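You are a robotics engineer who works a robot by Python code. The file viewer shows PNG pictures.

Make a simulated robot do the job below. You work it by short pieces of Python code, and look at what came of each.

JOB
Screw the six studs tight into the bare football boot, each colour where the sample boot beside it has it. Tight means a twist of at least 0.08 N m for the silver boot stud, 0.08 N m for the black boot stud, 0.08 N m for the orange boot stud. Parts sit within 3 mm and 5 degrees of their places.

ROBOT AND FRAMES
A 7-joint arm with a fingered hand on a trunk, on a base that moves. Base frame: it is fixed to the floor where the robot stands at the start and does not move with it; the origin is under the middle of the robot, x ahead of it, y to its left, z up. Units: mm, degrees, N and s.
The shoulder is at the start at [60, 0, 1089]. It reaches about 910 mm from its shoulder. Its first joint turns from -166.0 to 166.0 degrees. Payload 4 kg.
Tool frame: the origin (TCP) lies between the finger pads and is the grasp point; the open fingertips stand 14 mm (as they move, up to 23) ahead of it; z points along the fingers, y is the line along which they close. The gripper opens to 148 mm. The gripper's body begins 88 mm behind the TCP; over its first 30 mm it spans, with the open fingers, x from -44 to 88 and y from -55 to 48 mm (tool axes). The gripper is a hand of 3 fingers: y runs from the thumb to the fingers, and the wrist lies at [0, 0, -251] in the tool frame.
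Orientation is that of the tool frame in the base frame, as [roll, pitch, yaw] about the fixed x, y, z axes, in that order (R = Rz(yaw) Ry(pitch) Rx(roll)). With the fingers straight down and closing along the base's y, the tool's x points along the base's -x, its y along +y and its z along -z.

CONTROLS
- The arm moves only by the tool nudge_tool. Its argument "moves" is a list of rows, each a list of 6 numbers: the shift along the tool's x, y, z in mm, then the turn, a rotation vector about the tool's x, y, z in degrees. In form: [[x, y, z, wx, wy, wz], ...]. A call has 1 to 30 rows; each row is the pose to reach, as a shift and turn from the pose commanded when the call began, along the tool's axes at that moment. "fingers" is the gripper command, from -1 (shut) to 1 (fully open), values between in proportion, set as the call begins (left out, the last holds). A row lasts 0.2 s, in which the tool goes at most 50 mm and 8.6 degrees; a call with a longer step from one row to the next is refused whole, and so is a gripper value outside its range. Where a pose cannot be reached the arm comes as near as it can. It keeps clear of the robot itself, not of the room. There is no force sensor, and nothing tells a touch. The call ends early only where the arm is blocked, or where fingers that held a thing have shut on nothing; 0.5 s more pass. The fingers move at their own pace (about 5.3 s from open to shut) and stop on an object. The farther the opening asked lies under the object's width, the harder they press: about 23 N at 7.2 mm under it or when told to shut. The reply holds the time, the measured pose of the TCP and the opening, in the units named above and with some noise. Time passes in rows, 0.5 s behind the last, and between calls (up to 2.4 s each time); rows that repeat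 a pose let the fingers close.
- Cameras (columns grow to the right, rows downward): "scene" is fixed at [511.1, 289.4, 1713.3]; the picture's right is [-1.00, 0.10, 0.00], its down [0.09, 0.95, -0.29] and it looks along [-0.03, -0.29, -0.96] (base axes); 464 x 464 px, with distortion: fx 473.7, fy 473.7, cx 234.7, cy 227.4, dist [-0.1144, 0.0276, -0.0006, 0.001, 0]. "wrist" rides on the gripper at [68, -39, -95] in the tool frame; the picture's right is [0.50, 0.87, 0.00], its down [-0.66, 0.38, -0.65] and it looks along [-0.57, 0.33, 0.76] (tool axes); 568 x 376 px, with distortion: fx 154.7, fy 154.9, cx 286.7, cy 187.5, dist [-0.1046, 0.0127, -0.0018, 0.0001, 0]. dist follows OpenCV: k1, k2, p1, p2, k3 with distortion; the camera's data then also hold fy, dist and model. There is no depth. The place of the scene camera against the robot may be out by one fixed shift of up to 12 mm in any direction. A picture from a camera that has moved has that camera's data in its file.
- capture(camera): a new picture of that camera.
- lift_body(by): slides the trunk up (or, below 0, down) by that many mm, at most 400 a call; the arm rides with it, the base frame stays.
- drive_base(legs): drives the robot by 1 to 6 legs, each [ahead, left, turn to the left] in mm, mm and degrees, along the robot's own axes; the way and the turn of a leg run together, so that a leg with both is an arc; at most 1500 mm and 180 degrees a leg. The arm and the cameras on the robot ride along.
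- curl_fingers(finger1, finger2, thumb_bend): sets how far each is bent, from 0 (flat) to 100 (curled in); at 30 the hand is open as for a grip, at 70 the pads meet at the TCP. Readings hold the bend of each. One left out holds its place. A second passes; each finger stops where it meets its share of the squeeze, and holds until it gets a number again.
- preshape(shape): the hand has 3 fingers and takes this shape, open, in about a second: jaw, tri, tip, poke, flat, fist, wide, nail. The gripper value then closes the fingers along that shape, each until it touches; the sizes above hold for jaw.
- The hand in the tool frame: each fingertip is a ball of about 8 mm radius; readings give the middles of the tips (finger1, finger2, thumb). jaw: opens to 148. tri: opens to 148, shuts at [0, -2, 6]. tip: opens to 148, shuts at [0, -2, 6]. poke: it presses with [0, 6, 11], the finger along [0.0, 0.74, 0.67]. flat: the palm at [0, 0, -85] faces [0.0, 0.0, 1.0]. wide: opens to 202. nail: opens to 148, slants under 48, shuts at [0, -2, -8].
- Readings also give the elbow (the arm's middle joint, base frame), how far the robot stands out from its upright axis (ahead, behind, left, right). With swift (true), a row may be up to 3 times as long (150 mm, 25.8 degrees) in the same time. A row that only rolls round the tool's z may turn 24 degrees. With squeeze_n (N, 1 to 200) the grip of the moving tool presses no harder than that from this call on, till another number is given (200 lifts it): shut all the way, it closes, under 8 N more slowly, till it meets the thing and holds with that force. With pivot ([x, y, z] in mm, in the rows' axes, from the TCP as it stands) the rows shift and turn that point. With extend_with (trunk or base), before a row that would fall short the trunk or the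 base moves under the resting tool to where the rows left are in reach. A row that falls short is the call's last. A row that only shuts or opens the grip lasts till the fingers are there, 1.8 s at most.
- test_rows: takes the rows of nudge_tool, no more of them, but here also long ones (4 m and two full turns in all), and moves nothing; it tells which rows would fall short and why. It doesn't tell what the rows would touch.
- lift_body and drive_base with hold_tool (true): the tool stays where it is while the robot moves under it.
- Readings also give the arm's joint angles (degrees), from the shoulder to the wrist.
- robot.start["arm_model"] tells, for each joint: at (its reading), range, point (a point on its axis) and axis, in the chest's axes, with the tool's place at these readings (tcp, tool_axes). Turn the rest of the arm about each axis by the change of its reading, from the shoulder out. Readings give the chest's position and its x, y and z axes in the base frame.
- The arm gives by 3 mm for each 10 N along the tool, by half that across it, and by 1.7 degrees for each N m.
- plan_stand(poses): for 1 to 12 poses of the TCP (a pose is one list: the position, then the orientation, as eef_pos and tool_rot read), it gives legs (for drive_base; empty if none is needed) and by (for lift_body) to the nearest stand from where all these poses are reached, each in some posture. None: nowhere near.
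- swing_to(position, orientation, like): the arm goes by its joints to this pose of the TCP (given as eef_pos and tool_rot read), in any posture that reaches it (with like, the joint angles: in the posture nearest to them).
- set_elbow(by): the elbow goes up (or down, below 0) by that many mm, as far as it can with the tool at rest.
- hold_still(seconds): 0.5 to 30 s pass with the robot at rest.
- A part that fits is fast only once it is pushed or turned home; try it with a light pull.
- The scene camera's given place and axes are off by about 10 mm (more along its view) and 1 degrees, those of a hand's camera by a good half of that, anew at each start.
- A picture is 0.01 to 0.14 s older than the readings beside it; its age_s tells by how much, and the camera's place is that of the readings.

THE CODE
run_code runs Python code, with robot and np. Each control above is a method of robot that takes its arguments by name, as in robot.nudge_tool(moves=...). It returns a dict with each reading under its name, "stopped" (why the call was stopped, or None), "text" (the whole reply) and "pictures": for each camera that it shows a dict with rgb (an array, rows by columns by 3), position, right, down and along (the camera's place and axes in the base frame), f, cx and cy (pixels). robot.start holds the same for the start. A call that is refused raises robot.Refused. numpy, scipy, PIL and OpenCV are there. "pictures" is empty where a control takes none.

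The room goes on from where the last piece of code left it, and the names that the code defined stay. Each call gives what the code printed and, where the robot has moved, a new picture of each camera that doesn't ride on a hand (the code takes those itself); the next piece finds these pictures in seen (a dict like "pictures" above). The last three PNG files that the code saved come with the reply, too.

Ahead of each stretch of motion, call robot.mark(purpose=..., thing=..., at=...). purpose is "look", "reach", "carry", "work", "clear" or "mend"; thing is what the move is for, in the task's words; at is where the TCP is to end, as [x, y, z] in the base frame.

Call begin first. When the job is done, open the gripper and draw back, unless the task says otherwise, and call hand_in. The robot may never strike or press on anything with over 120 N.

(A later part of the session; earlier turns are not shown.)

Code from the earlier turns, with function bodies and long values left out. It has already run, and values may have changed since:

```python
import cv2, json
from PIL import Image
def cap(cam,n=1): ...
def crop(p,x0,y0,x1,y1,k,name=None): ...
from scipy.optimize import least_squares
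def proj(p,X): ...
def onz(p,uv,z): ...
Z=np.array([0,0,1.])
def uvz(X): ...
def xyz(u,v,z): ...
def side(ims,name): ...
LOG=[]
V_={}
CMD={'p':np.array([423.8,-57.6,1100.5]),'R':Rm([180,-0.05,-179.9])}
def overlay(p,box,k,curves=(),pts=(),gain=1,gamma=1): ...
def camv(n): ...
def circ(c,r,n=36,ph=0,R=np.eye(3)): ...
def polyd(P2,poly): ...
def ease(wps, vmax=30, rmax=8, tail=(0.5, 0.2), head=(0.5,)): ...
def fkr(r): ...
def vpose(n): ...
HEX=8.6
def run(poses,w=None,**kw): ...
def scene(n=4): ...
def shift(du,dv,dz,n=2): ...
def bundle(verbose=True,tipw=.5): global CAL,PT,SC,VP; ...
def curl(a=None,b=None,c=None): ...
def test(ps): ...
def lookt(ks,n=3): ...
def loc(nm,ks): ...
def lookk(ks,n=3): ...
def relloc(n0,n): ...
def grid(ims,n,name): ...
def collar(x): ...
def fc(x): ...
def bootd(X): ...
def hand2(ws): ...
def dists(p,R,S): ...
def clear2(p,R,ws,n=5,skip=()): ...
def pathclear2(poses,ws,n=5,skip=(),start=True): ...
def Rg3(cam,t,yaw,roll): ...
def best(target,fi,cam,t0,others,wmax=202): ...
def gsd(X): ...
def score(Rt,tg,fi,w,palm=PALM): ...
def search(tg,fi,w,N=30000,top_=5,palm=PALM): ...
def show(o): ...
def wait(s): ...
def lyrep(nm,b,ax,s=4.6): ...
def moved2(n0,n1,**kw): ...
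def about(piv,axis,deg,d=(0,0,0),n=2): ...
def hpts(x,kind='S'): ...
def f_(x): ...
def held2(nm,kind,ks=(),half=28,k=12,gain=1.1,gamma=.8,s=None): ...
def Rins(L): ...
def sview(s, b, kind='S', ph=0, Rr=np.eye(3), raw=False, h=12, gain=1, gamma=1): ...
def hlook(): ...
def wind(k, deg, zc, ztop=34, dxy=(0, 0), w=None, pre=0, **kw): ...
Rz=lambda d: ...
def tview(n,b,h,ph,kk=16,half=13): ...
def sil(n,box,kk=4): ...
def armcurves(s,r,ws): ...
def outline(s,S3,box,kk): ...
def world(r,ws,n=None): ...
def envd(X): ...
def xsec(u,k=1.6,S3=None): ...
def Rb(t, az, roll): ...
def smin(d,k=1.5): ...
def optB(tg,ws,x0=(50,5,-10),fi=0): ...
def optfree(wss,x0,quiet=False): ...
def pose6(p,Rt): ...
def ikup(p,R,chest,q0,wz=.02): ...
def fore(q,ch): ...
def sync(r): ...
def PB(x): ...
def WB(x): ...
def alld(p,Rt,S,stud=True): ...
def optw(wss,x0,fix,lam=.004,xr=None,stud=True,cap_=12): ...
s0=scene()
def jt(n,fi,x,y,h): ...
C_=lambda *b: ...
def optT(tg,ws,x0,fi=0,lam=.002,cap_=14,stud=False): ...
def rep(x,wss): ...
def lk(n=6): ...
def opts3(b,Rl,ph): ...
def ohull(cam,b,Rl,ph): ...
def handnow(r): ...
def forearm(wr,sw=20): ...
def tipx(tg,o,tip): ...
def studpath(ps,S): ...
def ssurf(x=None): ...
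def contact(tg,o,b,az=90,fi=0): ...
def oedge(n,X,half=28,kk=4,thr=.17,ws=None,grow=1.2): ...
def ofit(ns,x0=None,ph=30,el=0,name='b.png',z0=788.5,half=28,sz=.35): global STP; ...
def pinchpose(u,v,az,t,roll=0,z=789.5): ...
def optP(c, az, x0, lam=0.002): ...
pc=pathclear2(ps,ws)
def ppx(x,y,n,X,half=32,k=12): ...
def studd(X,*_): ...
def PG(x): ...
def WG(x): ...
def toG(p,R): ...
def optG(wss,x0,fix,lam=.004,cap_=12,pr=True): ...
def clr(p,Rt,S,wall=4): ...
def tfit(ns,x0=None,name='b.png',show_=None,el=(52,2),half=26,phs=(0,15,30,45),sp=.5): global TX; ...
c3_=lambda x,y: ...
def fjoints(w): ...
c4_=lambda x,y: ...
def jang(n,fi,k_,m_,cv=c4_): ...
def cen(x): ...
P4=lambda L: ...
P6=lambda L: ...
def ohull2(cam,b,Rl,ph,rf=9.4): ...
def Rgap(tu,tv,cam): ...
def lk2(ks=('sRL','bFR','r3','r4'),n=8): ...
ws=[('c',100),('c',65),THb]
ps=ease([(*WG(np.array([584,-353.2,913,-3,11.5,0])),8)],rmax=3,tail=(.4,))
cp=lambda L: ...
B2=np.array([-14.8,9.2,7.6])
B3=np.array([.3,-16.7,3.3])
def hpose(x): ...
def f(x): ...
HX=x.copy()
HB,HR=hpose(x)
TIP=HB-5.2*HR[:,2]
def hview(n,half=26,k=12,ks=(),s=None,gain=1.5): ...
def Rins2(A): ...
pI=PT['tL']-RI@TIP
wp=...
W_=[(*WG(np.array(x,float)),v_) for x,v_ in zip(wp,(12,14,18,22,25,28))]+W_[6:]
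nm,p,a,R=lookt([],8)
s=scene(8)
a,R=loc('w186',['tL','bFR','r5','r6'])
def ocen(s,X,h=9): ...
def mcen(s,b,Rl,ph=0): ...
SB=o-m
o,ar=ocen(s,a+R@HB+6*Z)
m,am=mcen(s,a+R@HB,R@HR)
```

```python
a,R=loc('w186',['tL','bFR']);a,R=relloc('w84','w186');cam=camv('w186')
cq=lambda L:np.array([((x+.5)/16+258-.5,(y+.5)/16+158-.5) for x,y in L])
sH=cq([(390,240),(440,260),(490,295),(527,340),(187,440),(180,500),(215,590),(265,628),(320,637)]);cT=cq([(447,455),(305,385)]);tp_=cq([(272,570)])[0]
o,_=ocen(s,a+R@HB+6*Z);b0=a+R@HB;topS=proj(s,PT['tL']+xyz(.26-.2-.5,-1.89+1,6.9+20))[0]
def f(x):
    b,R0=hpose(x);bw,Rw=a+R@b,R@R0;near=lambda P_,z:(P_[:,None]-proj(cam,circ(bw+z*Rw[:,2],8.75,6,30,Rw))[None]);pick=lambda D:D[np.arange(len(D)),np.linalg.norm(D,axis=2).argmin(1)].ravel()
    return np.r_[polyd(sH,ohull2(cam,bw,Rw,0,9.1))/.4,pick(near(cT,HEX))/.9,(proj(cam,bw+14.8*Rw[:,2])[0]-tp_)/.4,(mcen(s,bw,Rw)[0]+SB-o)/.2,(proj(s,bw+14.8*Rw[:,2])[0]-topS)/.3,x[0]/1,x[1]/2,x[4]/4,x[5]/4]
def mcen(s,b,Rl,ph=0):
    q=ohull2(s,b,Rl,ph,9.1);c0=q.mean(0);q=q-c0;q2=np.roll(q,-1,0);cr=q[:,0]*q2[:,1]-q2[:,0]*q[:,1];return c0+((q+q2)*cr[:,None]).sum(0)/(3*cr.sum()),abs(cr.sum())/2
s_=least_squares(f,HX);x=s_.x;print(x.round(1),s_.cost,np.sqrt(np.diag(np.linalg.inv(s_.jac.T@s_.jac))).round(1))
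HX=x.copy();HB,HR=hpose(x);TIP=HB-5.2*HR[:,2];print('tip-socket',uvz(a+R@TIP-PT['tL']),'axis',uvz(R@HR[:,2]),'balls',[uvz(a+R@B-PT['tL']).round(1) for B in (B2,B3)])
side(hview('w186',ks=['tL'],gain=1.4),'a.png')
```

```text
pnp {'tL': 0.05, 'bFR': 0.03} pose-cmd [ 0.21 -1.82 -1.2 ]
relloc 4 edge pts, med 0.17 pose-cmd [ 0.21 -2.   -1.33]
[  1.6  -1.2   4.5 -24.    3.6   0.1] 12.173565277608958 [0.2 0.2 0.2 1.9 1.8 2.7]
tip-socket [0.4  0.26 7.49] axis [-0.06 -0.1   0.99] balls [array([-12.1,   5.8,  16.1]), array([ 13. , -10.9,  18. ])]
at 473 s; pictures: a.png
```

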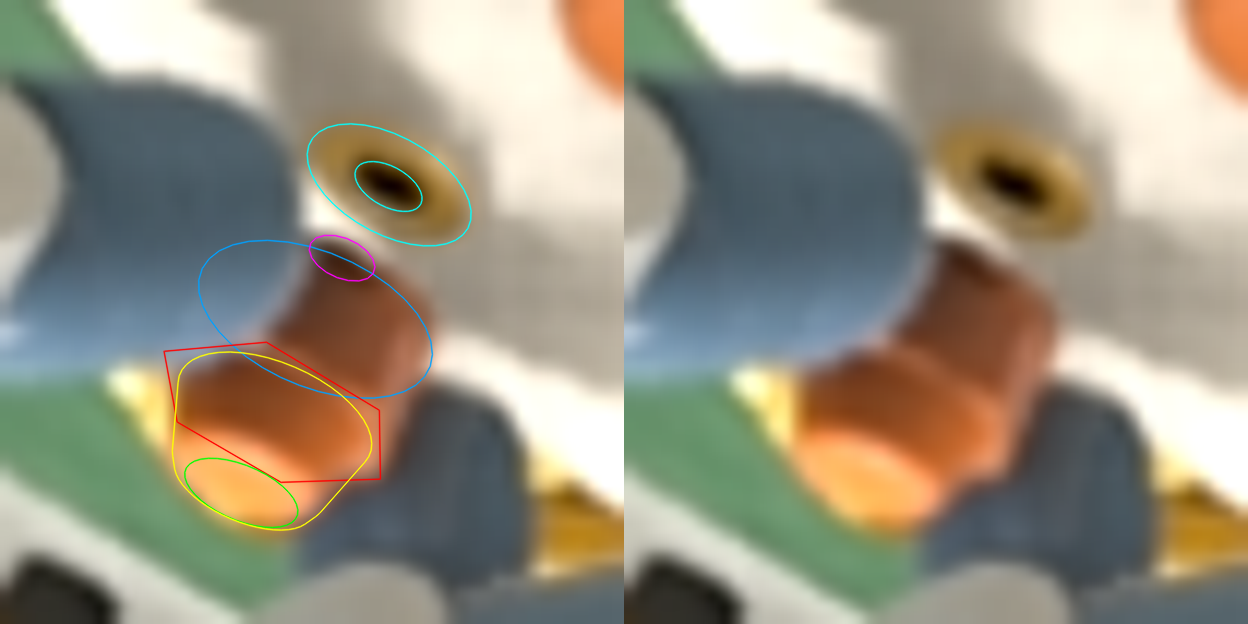

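```python
bm=HB+7*HR[:,2];HX[3]=-27.5;HB,HR=hpose(HX);HB=bm-7*HR[:,2];TIP=HB-5.2*HR[:,2];e=uvz(a+R@TIP-PT['tL']);ax=R@HR[:,2];print(e,uvz(ax))
w_=np.cross(ax,Z);ps=about(TIP,w_/np.linalg.norm(w_),.6*np.degrees(np.arcsin(np.linalg.norm(w_))),d=(-e[0],-e[1],1.5-e[2]),n=3)
r=run(ps)
def ins():
    global s
    LOG[-1].setdefault('cmd',(CMD['p'].copy(),CMD['R'].copy()));nm,p,a,R=lookk(['bFR'],10);s=scene(8);a,R=relloc('w186',nm)
    o,ar=ocen(s,a+R@HB+6*Z);m,am=mcen(s,a+R@HB,R@HR);d=uvz(onz(s,o-SB,942)-onz(s,m,942));print('tip-socket',uvz(a+R@TIP-PT['tL']),'scene shift',d,'axis',uvz(R@HR[:,2]),'balls',[uvz(a+R@np.array(B)-PT['tL']).round(1) for B in p['r']['fingertips'][1:]])
    side(hview(nm,ks=['tL'],gain=1.4),'a.png');grid(sview(s,PT['tL']+5*Z,'O',0,R@HR,raw=True,h=14.5),2,'b.png');return nm,a,R
nm,a,R=ins()
```

```text
[-0.01 -0.36  7.42] [-0.03 -0.04  1.  ]
t 474.1 uvz [ 693.92 -259.82  942.9 ] rot [-167.9, 26.4, -48.8] w 36.0 q [-27.9, 41.9, -15.7, 95.1, 49.8, 55.9, 124.5] stop None
   meas-cmd [-0.26 -0.01 -0.76] fk-cmd [ 0.29  0.29 -1.06] [ 0.08 -0.16 -0.02] tips [[-17.9, -8.5, -43.8], [-15.0, 9.6, 8.6], [0.3, -16.7, 3.3]] chest [199.7, -31.9, 1138.5]
w187 pnp {'bFR': 0.03} pose-cmd [ 0.46  0.17 -0.92]
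relloc 55 edge pts, med 0.09 pose-cmd [ 1.05 -0.75 -0.14]
tip-socket [0.83 1.29 2.72] scene shift [0.48 0.09 0.  ] axis [-0.01 -0.02  1.  ] balls [array([-11.3,   8.3,  10.6]), array([14.1, -9. , 13.3])]
at 474 s; pictures: scene, a.png, b.png
```

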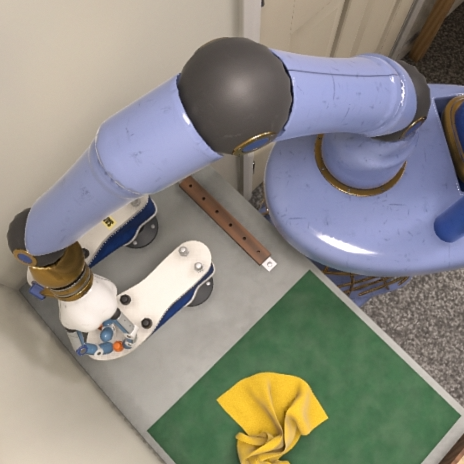

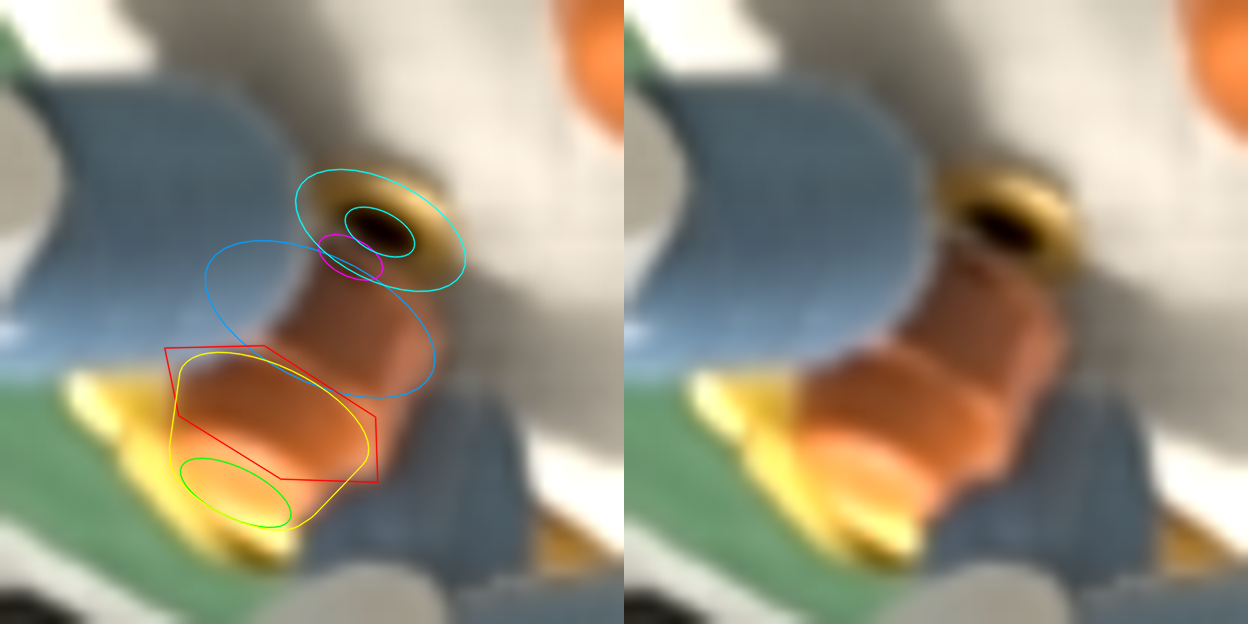

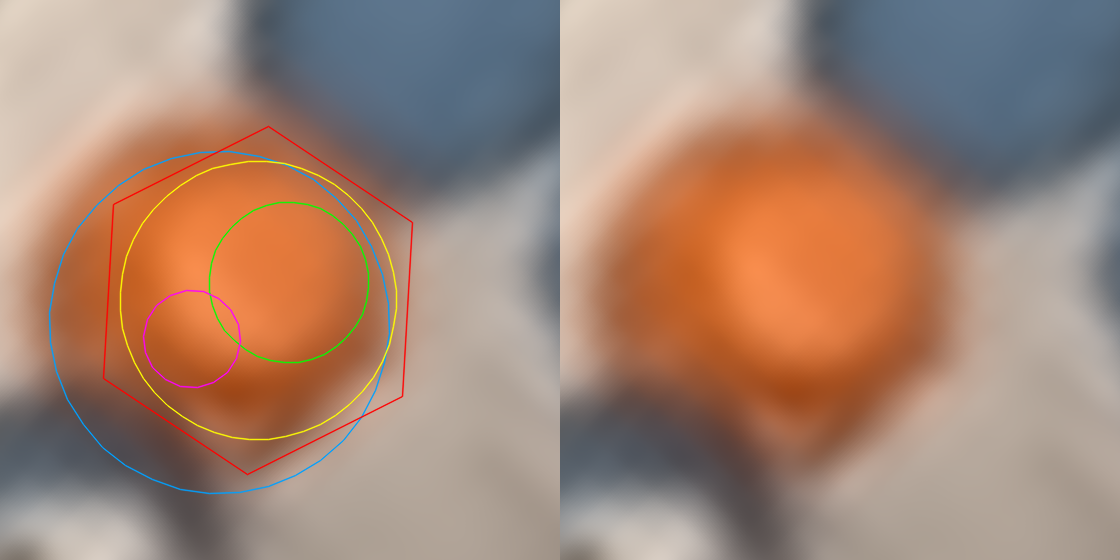

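```python
r=run(shift(-1.2,-1.2,-1.6,1));nm,a,R=ins()
```

```text
t 474.6 uvz [ 694.14 -262.93  942.6 ] rot [-167.9, 26.4, -48.8] w 36.0 q [-27.7, 42.0, -15.7, 95.2, 49.8, 55.8, 124.2] stop None
   meas-cmd [ 1.16 -1.92  0.54] fk-cmd [ 0.43 -0.34 -0.81] [-0.   -0.16 -0.02] tips [[-17.9, -8.5, -43.8], [-15.2, 8.8, 7.8], [0.3, -16.7, 3.3]] chest [199.6, -31.9, 1138.5]
w188 pnp {'bFR': 0.05} pose-cmd [ 0.95 -0.54 -0.63]
relloc 47 edge pts, med 0.06 pose-cmd [ 2.1  -0.37 -0.33]
tip-socket [0.71 0.43 0.9 ] scene shift [0.36 0.13 0.  ] axis [-0.02 -0.02  1.  ] balls [array([-10.9,   7.3,   9.6]), array([13.9, -9.8, 11.5])]
at 475 s; pictures: scene, a.png, b.png
```

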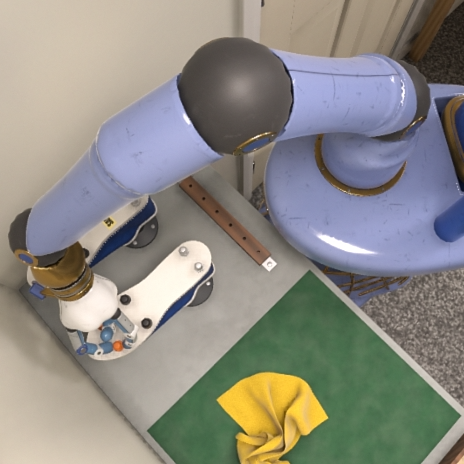

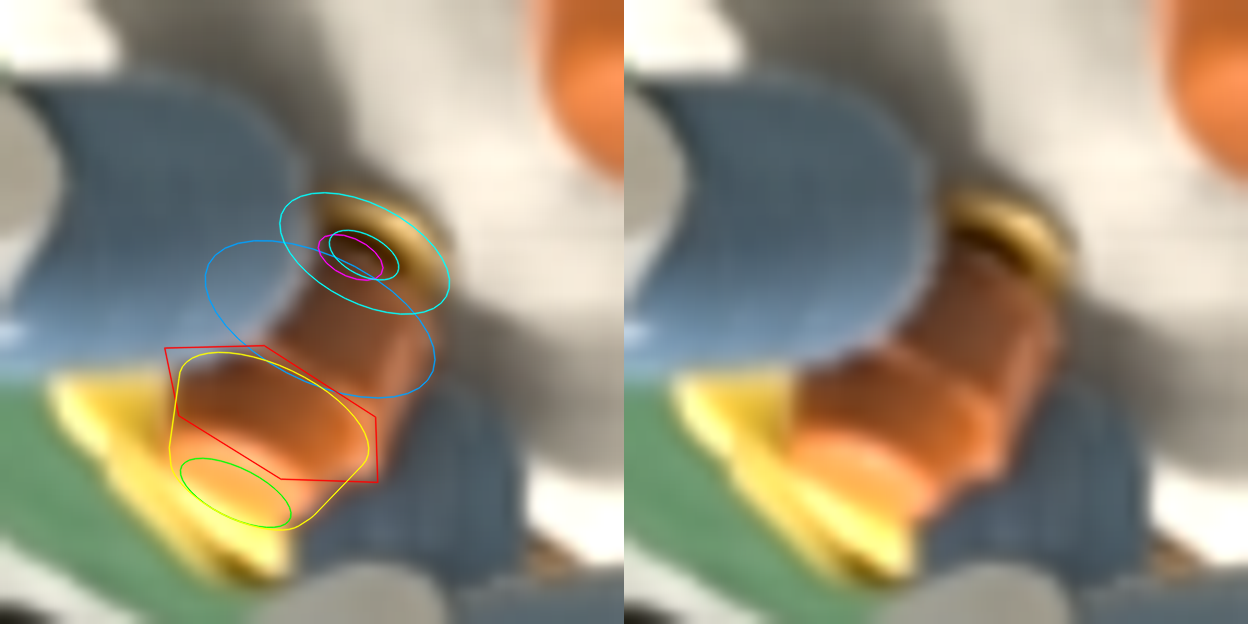

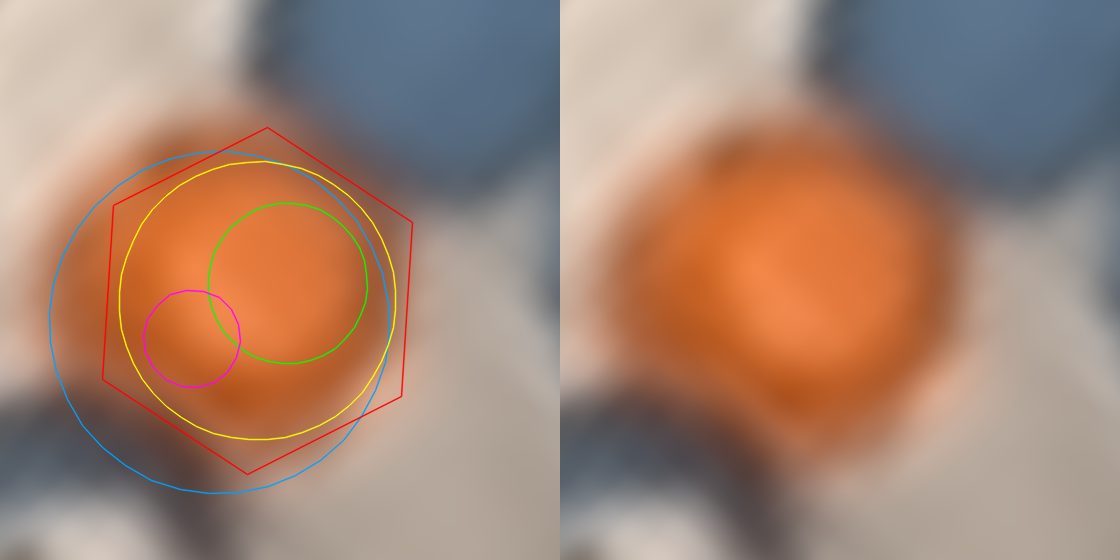

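```python
r=run(shift(-1.2,-.5,-.2,1));nm,a,R=ins()
```

```text
t 475.1 uvz [ 693.3  -261.88  941.7 ] rot [-167.9, 26.4, -48.8] w 36.2 q [-27.6, 41.9, -15.7, 95.5, 49.9, 55.7, 124.0] stop None
   meas-cmd [ 1.53 -0.38 -0.16] fk-cmd [ 0.4  -0.42 -1.02] [ 0.04 -0.15 -0.11] tips [[-17.9, -8.5, -43.8], [-15.2, 8.8, 7.8], [0.3, -16.7, 3.3]] chest [199.7, -31.9, 1138.5]
w189 pnp {'bFR': 0.05} pose-cmd [ 1.27 -0.23 -0.95]
relloc 45 edge pts, med 0.07 pose-cmd [ 2.1  -0.63 -0.69]
tip-socket [-0.5  -0.34  0.32] scene shift [1.09 0.59 0.  ] axis [-0.01 -0.02  1.  ] balls [array([-12.1,   6.5,   9.1]), array([ 12.7, -10.6,  11. ])]
at 475 s; pictures: scene, a.png, b.png
```

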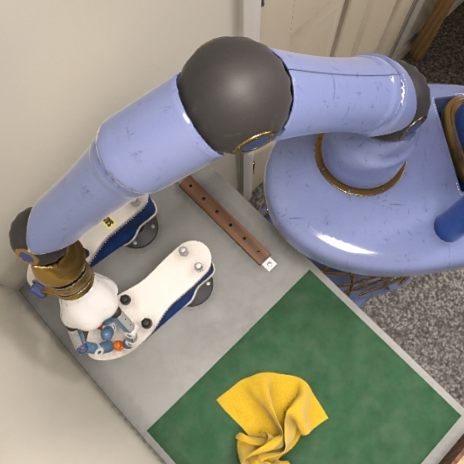

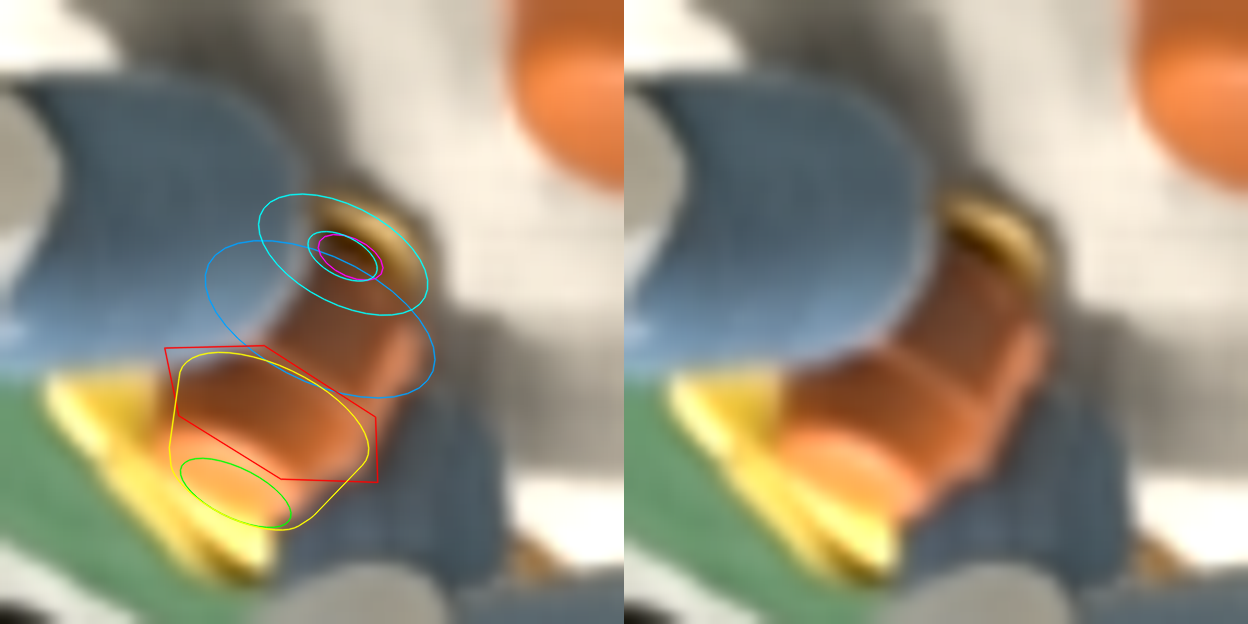

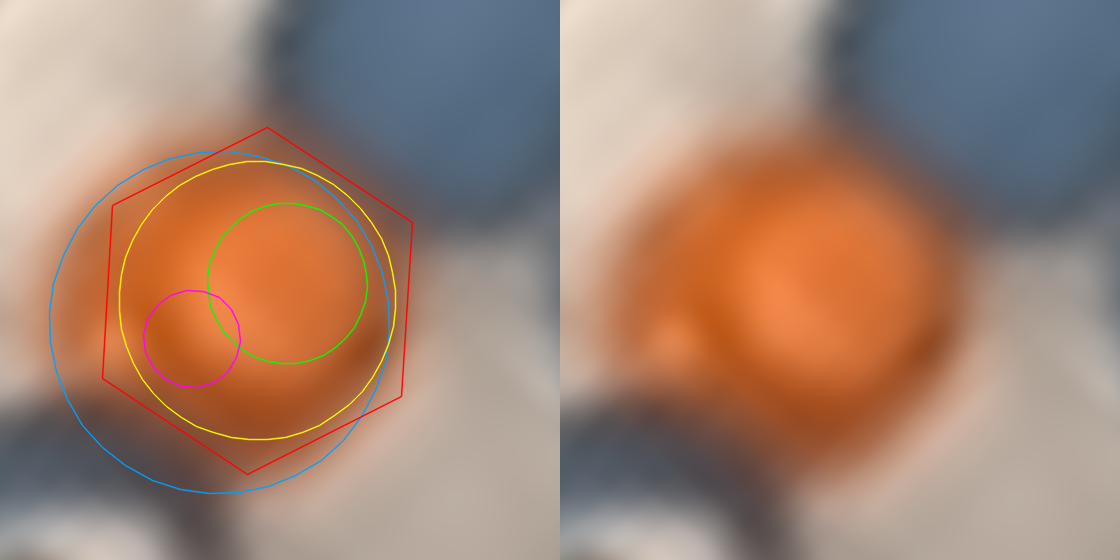

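```python
d=R@(B3-B2);d[2]=0;d/=np.linalg.norm(d);axr=np.cross(Z,d)
ps=about(B2,axr,3.2,d=(.5,.2,-.8),n=2);print(uvz(ps[-1][0]+ps[-1][1]@TIP-CMD['p']-CMD['R']@TIP),uvz(ps[-1][0]+ps[-1][1]@B3-CMD['p']-CMD['R']@B3),clear2(*ps[-1],ws,3))
r=run(ps);nm,a,R=ins()
side([overlay(V_[n],(258,158,302,202),10,gain=1.6,gamma=1) for n in('w187','w189',nm)],'c.png')
```

```text
[ 0.08  0.48 -1.54] [ 0.55  0.17 -2.49] [(0.8, 'bare', 'th 3.0'), (10.8, 'studs', 'f1 1.0'), (60.4, 'back wall', 'th 1.0')]
t 475.9 uvz [ 691.52 -261.88  940.3 ] rot [-171.4, 28.3, -50.5] w 35.3 q [-27.4, 44.0, -16.2, 91.8, 48.2, 60.2, 127.4] stop None
   meas-cmd [-0.82 -0.53  0.15] fk-cmd [-0.3  -0.6   0.43] [-0.    0.32  0.03] tips [[-17.9, -8.5, -43.8], [-14.8, 10.0, 7.0], [0.3, -16.7, 3.3]] chest [199.5, -31.9, 1138.5]
w190 pnp {'bFR': 0.05} pose-cmd [ 0.42 -0.65 -0.  ]
relloc 50 edge pts, med 0.08 pose-cmd [ 1.44 -0.87  0.3 ]
tip-socket [-1.18 -0.1  -0.25] scene shift [0.58 0.76 0.  ] axis [ 0.04 -0.05  1.  ] balls [array([-13.6,   5.8,   9.7]), array([ 12.6, -10.6,   9.3])]
at 476 s; pictures: scene, a.png, b.png, c.png
```

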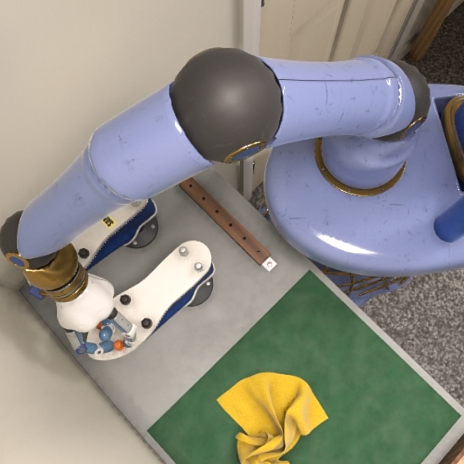

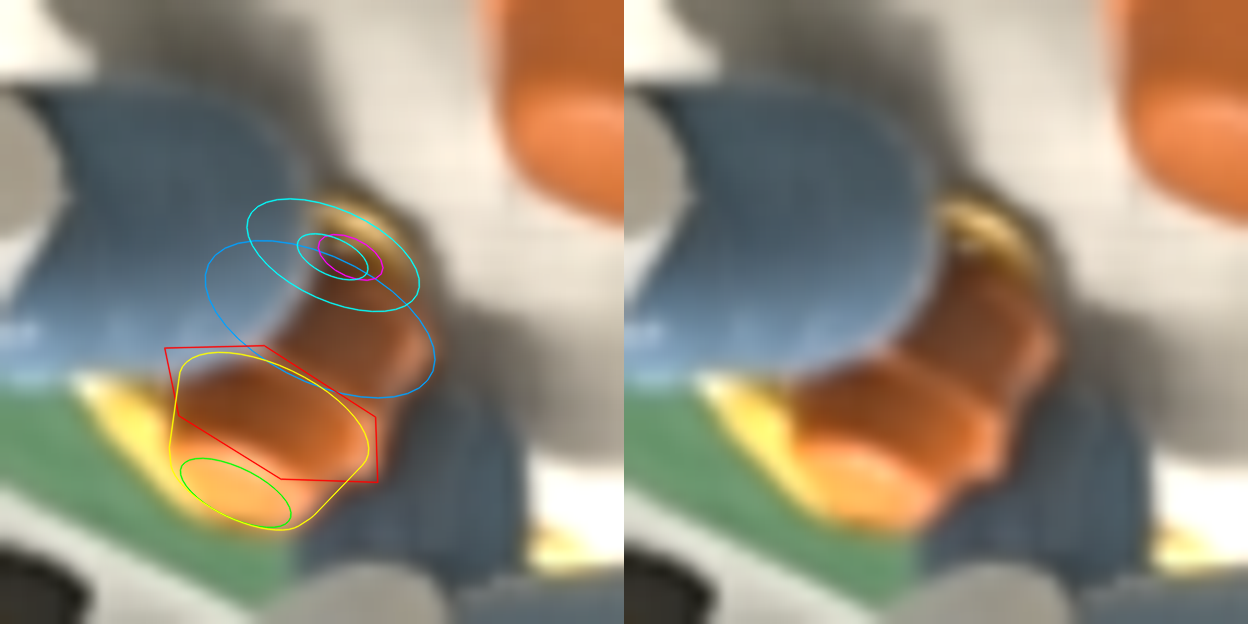

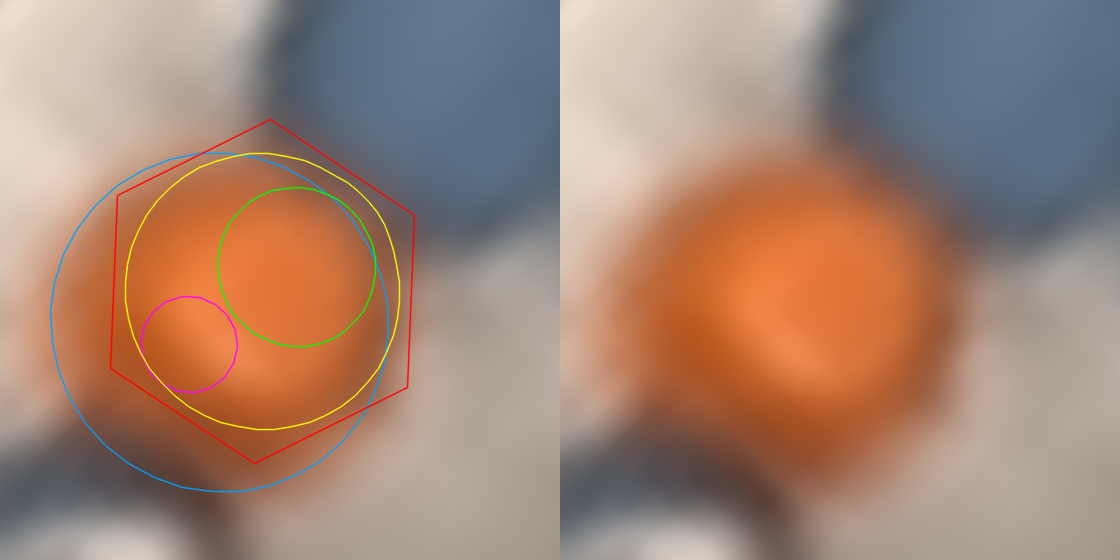

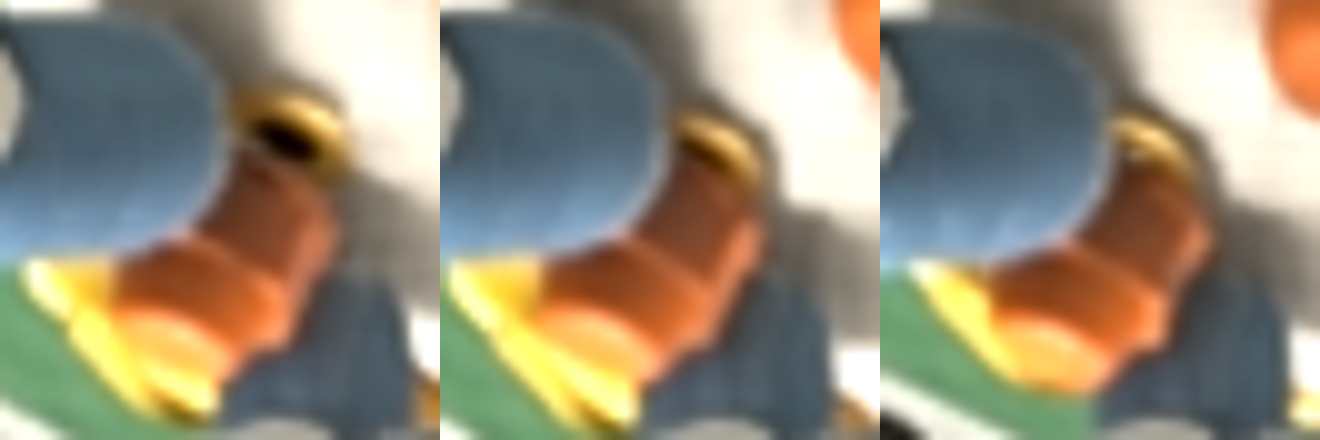

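```python
p0,R0=CMD['p'].copy(),CMD['R'].copy()
r=run([(p0+xyz(.9,-.2,.7),R0),(p0+xyz(.9,-.2,-.6),R0)]);nm,a,R=ins()
side([overlay(V_[n],(258,158,302,202),10,gain=1.6,gamma=1) for n in('w187','w190',nm)],'c.png')
```

```text
t 476.7 uvz [ 691.98 -262.11  940.5 ] rot [-171.3, 28.3, -50.5] w 35.4 q [-27.3, 44.1, -16.2, 91.7, 48.3, 60.2, 127.3] stop None
   meas-cmd [-1.26 -0.56  0.95] fk-cmd [-0.75 -1.17  0.83] [ 0.02  0.23 -0.03] tips [[-17.9, -8.5, -43.8], [-15.2, 9.3, 7.6], [-0.2, -15.6, 2.8]] chest [199.4, -31.9, 1138.5]
w191 pnp {'bFR': 0.04} pose-cmd [-0.06 -0.93  0.63]
relloc 51 edge pts, med 0.1 pose-cmd [ 0.47 -0.85  1.11]
tip-socket [-1.22 -0.29 -0.04] scene shift [0.56 0.94 0.  ] axis [ 0.04 -0.05  1.  ] balls [array([-12.8,   6.2,   9.6]), array([ 11.4, -10.6,  10.1])]
at 477 s; pictures: scene, a.png, b.png, c.png
```

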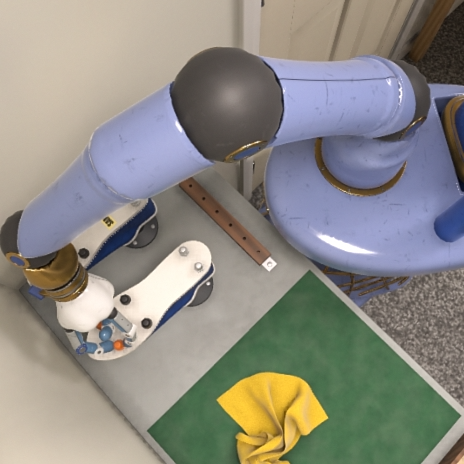

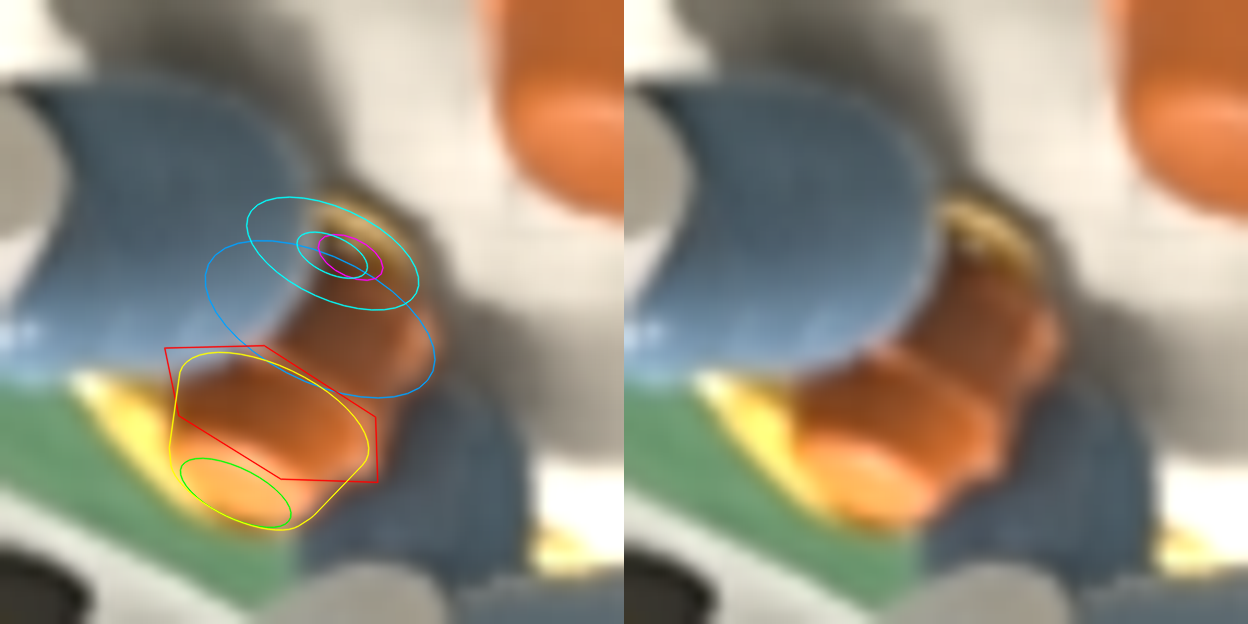

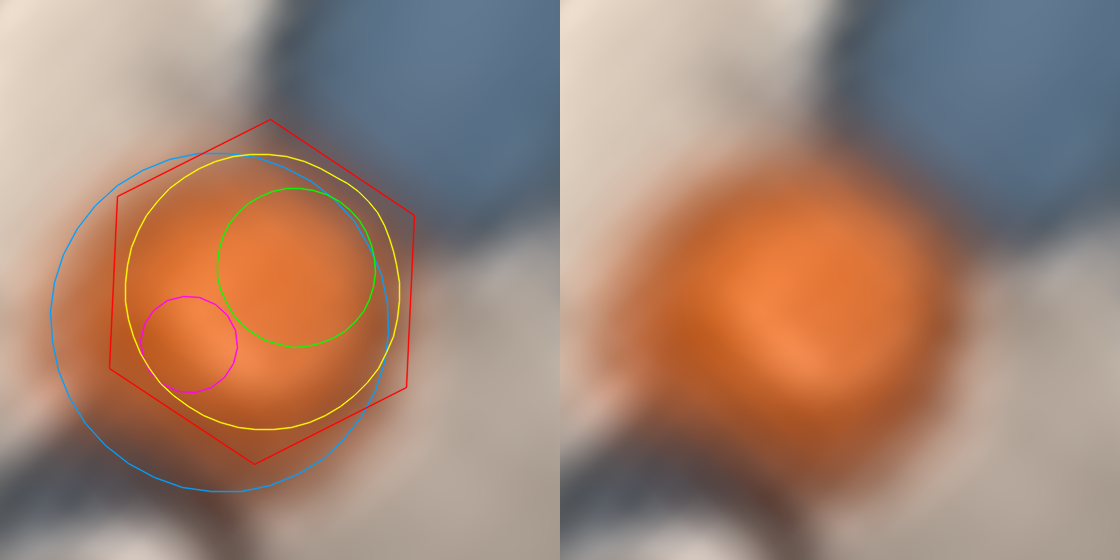

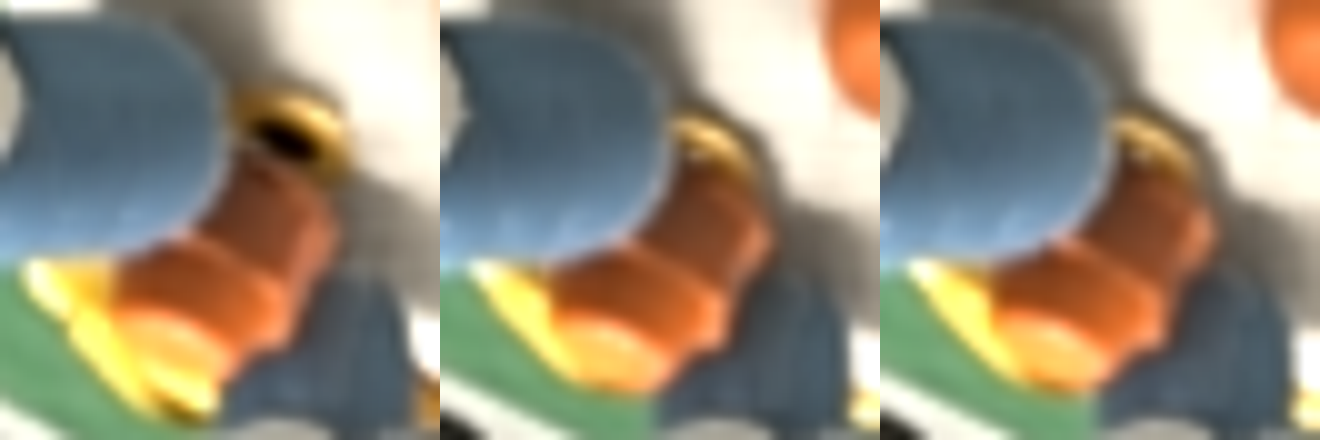

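```python
for n in ('w133','w134','w135','w136','w137'):
    a_,R_=VP[n];r_=V_[n]['r'];print(n,[uvz(a_+R_@np.array(t)-PT['hL']).round(1) for t in r_['fingertips'][:2]],uvz(fkr(r_)[0]-r_['cmd'][0]) if 'cmd' in r_ else '')
for n,k in (('w76','tR'),('w77','tR'),('w78','tR'),('w79','tR'),('w57','mR'),('w58','mR'),('w103','mL'),('w104','mL'),('w105','mL'),('w106','mL')):
    a_,R_=VP[n] if n in VP else vpose(n);r_=V_[n]['r'];print(n,[uvz(a_+R_@np.array(t)-PT[k]).round(1) for t in r_['fingertips']],uvz(fkr(r_)[0]-r_['cmd'][0]) if 'cmd' in r_ else '')
def vview(n,k,kk=22,gain=1.8):
    # picture on the upright plane through the socket, facing the camera
    cam=camv(n);d=cam['position']-PT[k];d[2]=0;d/=np.linalg.norm(d);l=np.cross(Z,d);xs=np.arange(-13,13,1/kk);zs=np.arange(24,-7,-1/kk);zz,xx=np.meshgrid(zs,xs,indexing='ij')
    m=proj(cam,(PT[k]+xx[...,None]*l+zz[...,None]*Z).reshape(-1,3)).reshape(*zz.shape,2).astype(np.float32);im=np.clip(255*(np.clip(cv2.remap(cam['rgb'].astype(np.float32),m[...,0],m[...,1],cv2.INTER_CUBIC)*gain,0,255)/255)**.9,0,255).astype(np.uint8)
    for x_ in(-9,0,9):cv2.line(im,(int((13+x_)*kk),0),(int((13+x_)*kk),9999),(0,255,255),1)
    for z_ in(0,5,20):cv2.line(im,(0,int((24-z_)*kk)),(9999,int((24-z_)*kk)),(0,255,255),1)
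    cv2.putText(im,n+' '+str(uvz(l).round(2)),(5,20),0,.6,(255,0,0),2);return Image.fromarray(im)
V_['w191']['rgb']=cap('wrist',24)['rgb']
side([vview('w187','tL'),vview('w189','tL'),vview('w191','tL')],'a.png');side([vview('w136','hL'),vview('w137','hL')],'b.png')
```

```text
w133 [array([15.6,  6. ,  9.5]), array([-14.1,   2.2,  12. ])] [ 2.67  1.43 -0.23]
w134 [array([13.8,  5.6,  9.6]), array([-15.9,   1.8,  12.1])] [1.23 0.83 1.23]
w135 [array([15.5,  5.9,  9.6]), array([-15.5,   3. ,   9.3])] [2.3  0.99 1.15]
w136 [array([15.9,  5.5,  8.2]), array([-15.4,   1.2,   8.7])] [1.46 1.68 1.27]
w137 [array([19.5,  3.5,  7.7]), array([-18.5,  -1.2,   8.5])] 
w76 [array([ -0.6, -15.3,  15.2]), array([-1.8, 13.6, 14.7]), array([ 9.3, -1.1, 29. ])] [ 2.22  0.88 -0.65]
w77 [array([ -0.1, -15.1,  13.2]), array([-1.4, 13.8, 12.6]), array([ 9.8, -0.8, 27. ])] [1.52 1.06 0.1 ]
w78 [array([  1.2, -15.3,  10.3]), array([ 0.5, 12.3,  9.9]), array([11.1, -1.1, 24.1])] [ 1.81 -0.08 -0.09]
w79 [array([  0.4, -19.7,   8.3]), array([-0.8, 16.5,  8.5]), array([16.5, -2. , 25.8])] [ 1.11  0.08 -0.63]
w57 [array([-15.4,   1.5,  12.5]), array([14. ,  2.5, 14.2]), array([-0.8, -8.2, 28.1])] [-0.18 -0.41  1.01]
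w58 [array([-14.9,   2.1,   9.5]), array([14.1,  3.5,  8.6]), array([-0.2, -7.7, 22.4])] [-0.49  0.76  1.53]
w103 [array([ -0.3, -16.5,  11.9]), array([ 0.5, 12.1, 11. ]), array([ 7.6, -1.9, 26.9])] [-1.58  0.49  0.79]
w104 [array([  1. , -15.8,  10.4]), array([ 1.8, 12.8,  9.5]), array([ 8.9, -1.2, 25.4])] [-1.38  0.92  0.75]
w105 [array([ -0.5, -16.1,  10.5]), array([-0.4, 12.7,  9.9]), array([ 9. , -0.4, 25.2])] [-0.57  1.36  2.03]
w106 [array([ -0.4, -17. ,   9.8]), array([-1.7, 17.3,  8.5]), array([10.7, -0.9, 27.9])] [-1.5   1.76  1.07]
at 477 s; pictures: a.png, b.png
```

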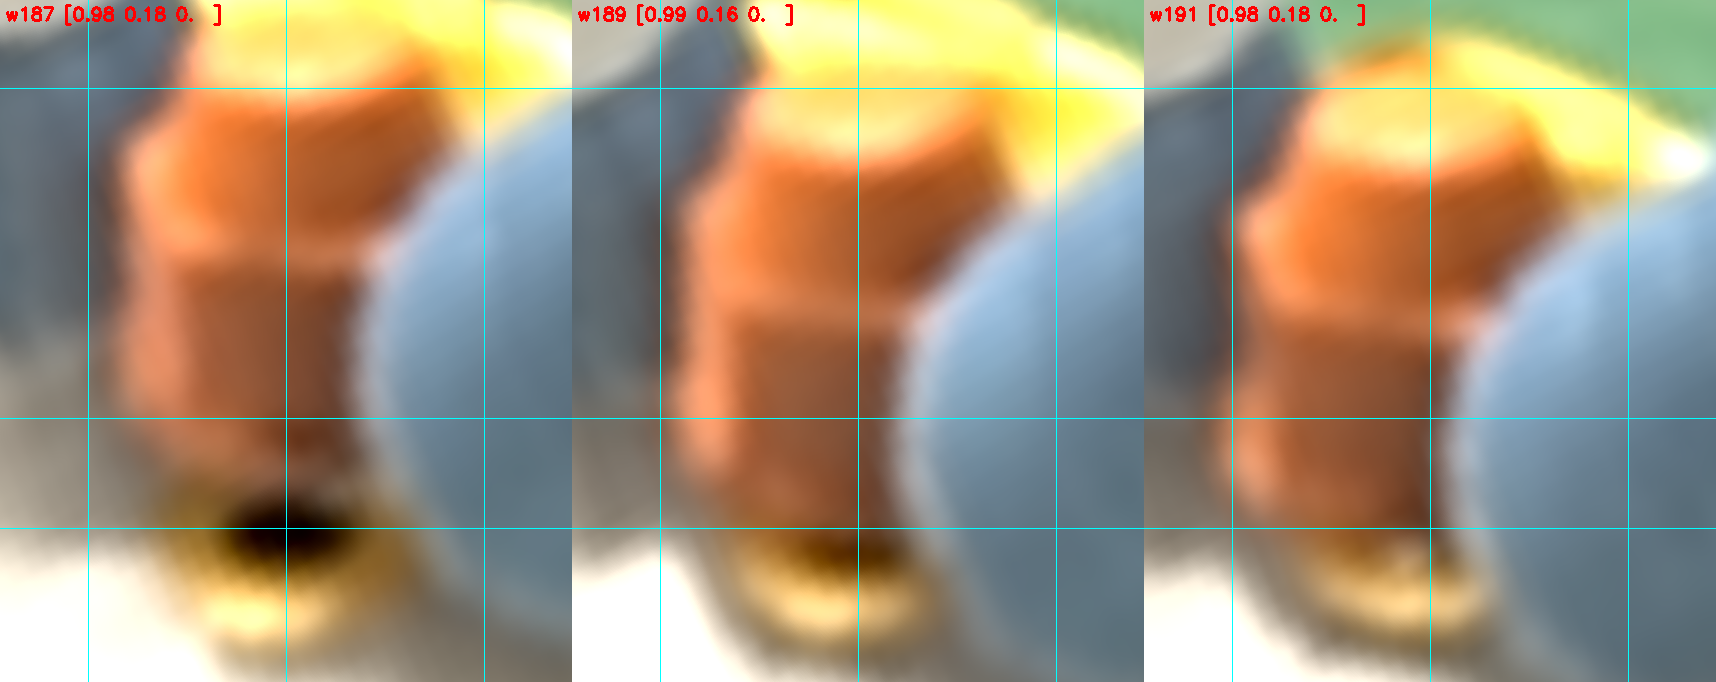

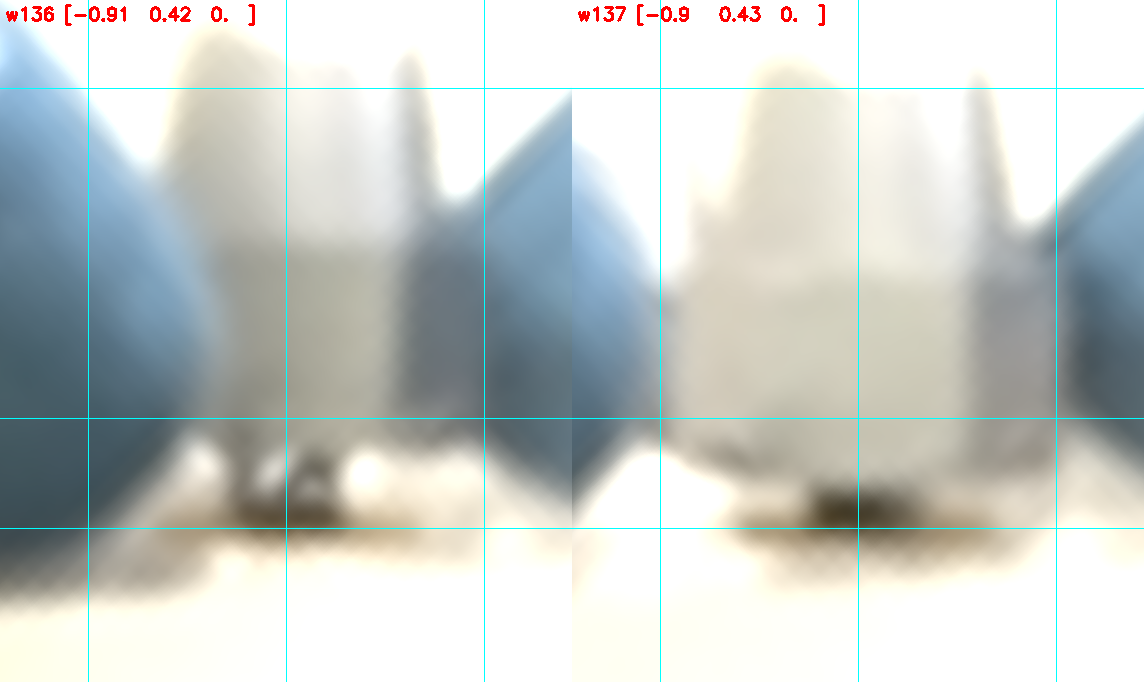

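```python
r=run(shift(-.6,-.5,.7,1));r=curl(None,60,56)
LOG[-1]['cmd']=(CMD['p'].copy(),CMD['R'].copy());nm,p,a,R=lookk(['bFR'],16);s=scene(8);a,R=relloc('w186',nm)
side([vview('w191','tL'),vview(nm,'tL')],'a.png');grid(sview(s,PT['tL']+3.7*Z,'O',0,h=14.5),2,'b.png');overlay(p,(220,120,380,250),6,gain=1.2).save('c.png')
o,ar=ocen(s,PT['tL']+10*Z);m,am=mcen(s,PT['tL']+3.7*Z,np.eye(3));print('scene offset',uvz(onz(s,o-SB,942)-onz(s,m,942)),ar,am)
```

```text
t 477.1 uvz [ 691.49 -262.24  940.7 ] rot [-171.3, 28.3, -50.5] w 35.9 q [-27.3, 43.9, -16.2, 91.9, 48.2, 60.2, 127.3] stop None
   meas-cmd [-1.15 -0.19  0.45] fk-cmd [-0.88 -0.58  0.64] [0.   0.27 0.  ] tips [[-17.9, -8.5, -43.8], [-15.2, 9.3, 7.6], [-0.1, -16.3, 3.2]] chest [199.6, -31.7, 1138.4]
t 478.4 uvz [ 692.4 -262.7  940.4] rot [-171.3, 28.2, -50.6] w 38.9 q [-27.3, 44.0, -16.2, 91.9, 48.2, 60.1, 127.3] stop None
   tips [[-17.9, -8.5, -43.8], [-21.9, 13.3, 6.0], [-0.5, -27.1, 3.0]] r [19.8, 25.6, 27.1] [99.0, 60.0, 39.0]
w192 pnp {'bFR': 0.05} pose-cmd [-0.22 -0.99 -0.41]
relloc 40 edge pts, med 0.07 pose-cmd [ 0.82 -1.25  0.1 ]
scene offset [-0.47  0.22  0.  ] 102.63888888888889 104.63629942290211
at 478 s; pictures: scene, a.png, b.png, c.png
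```

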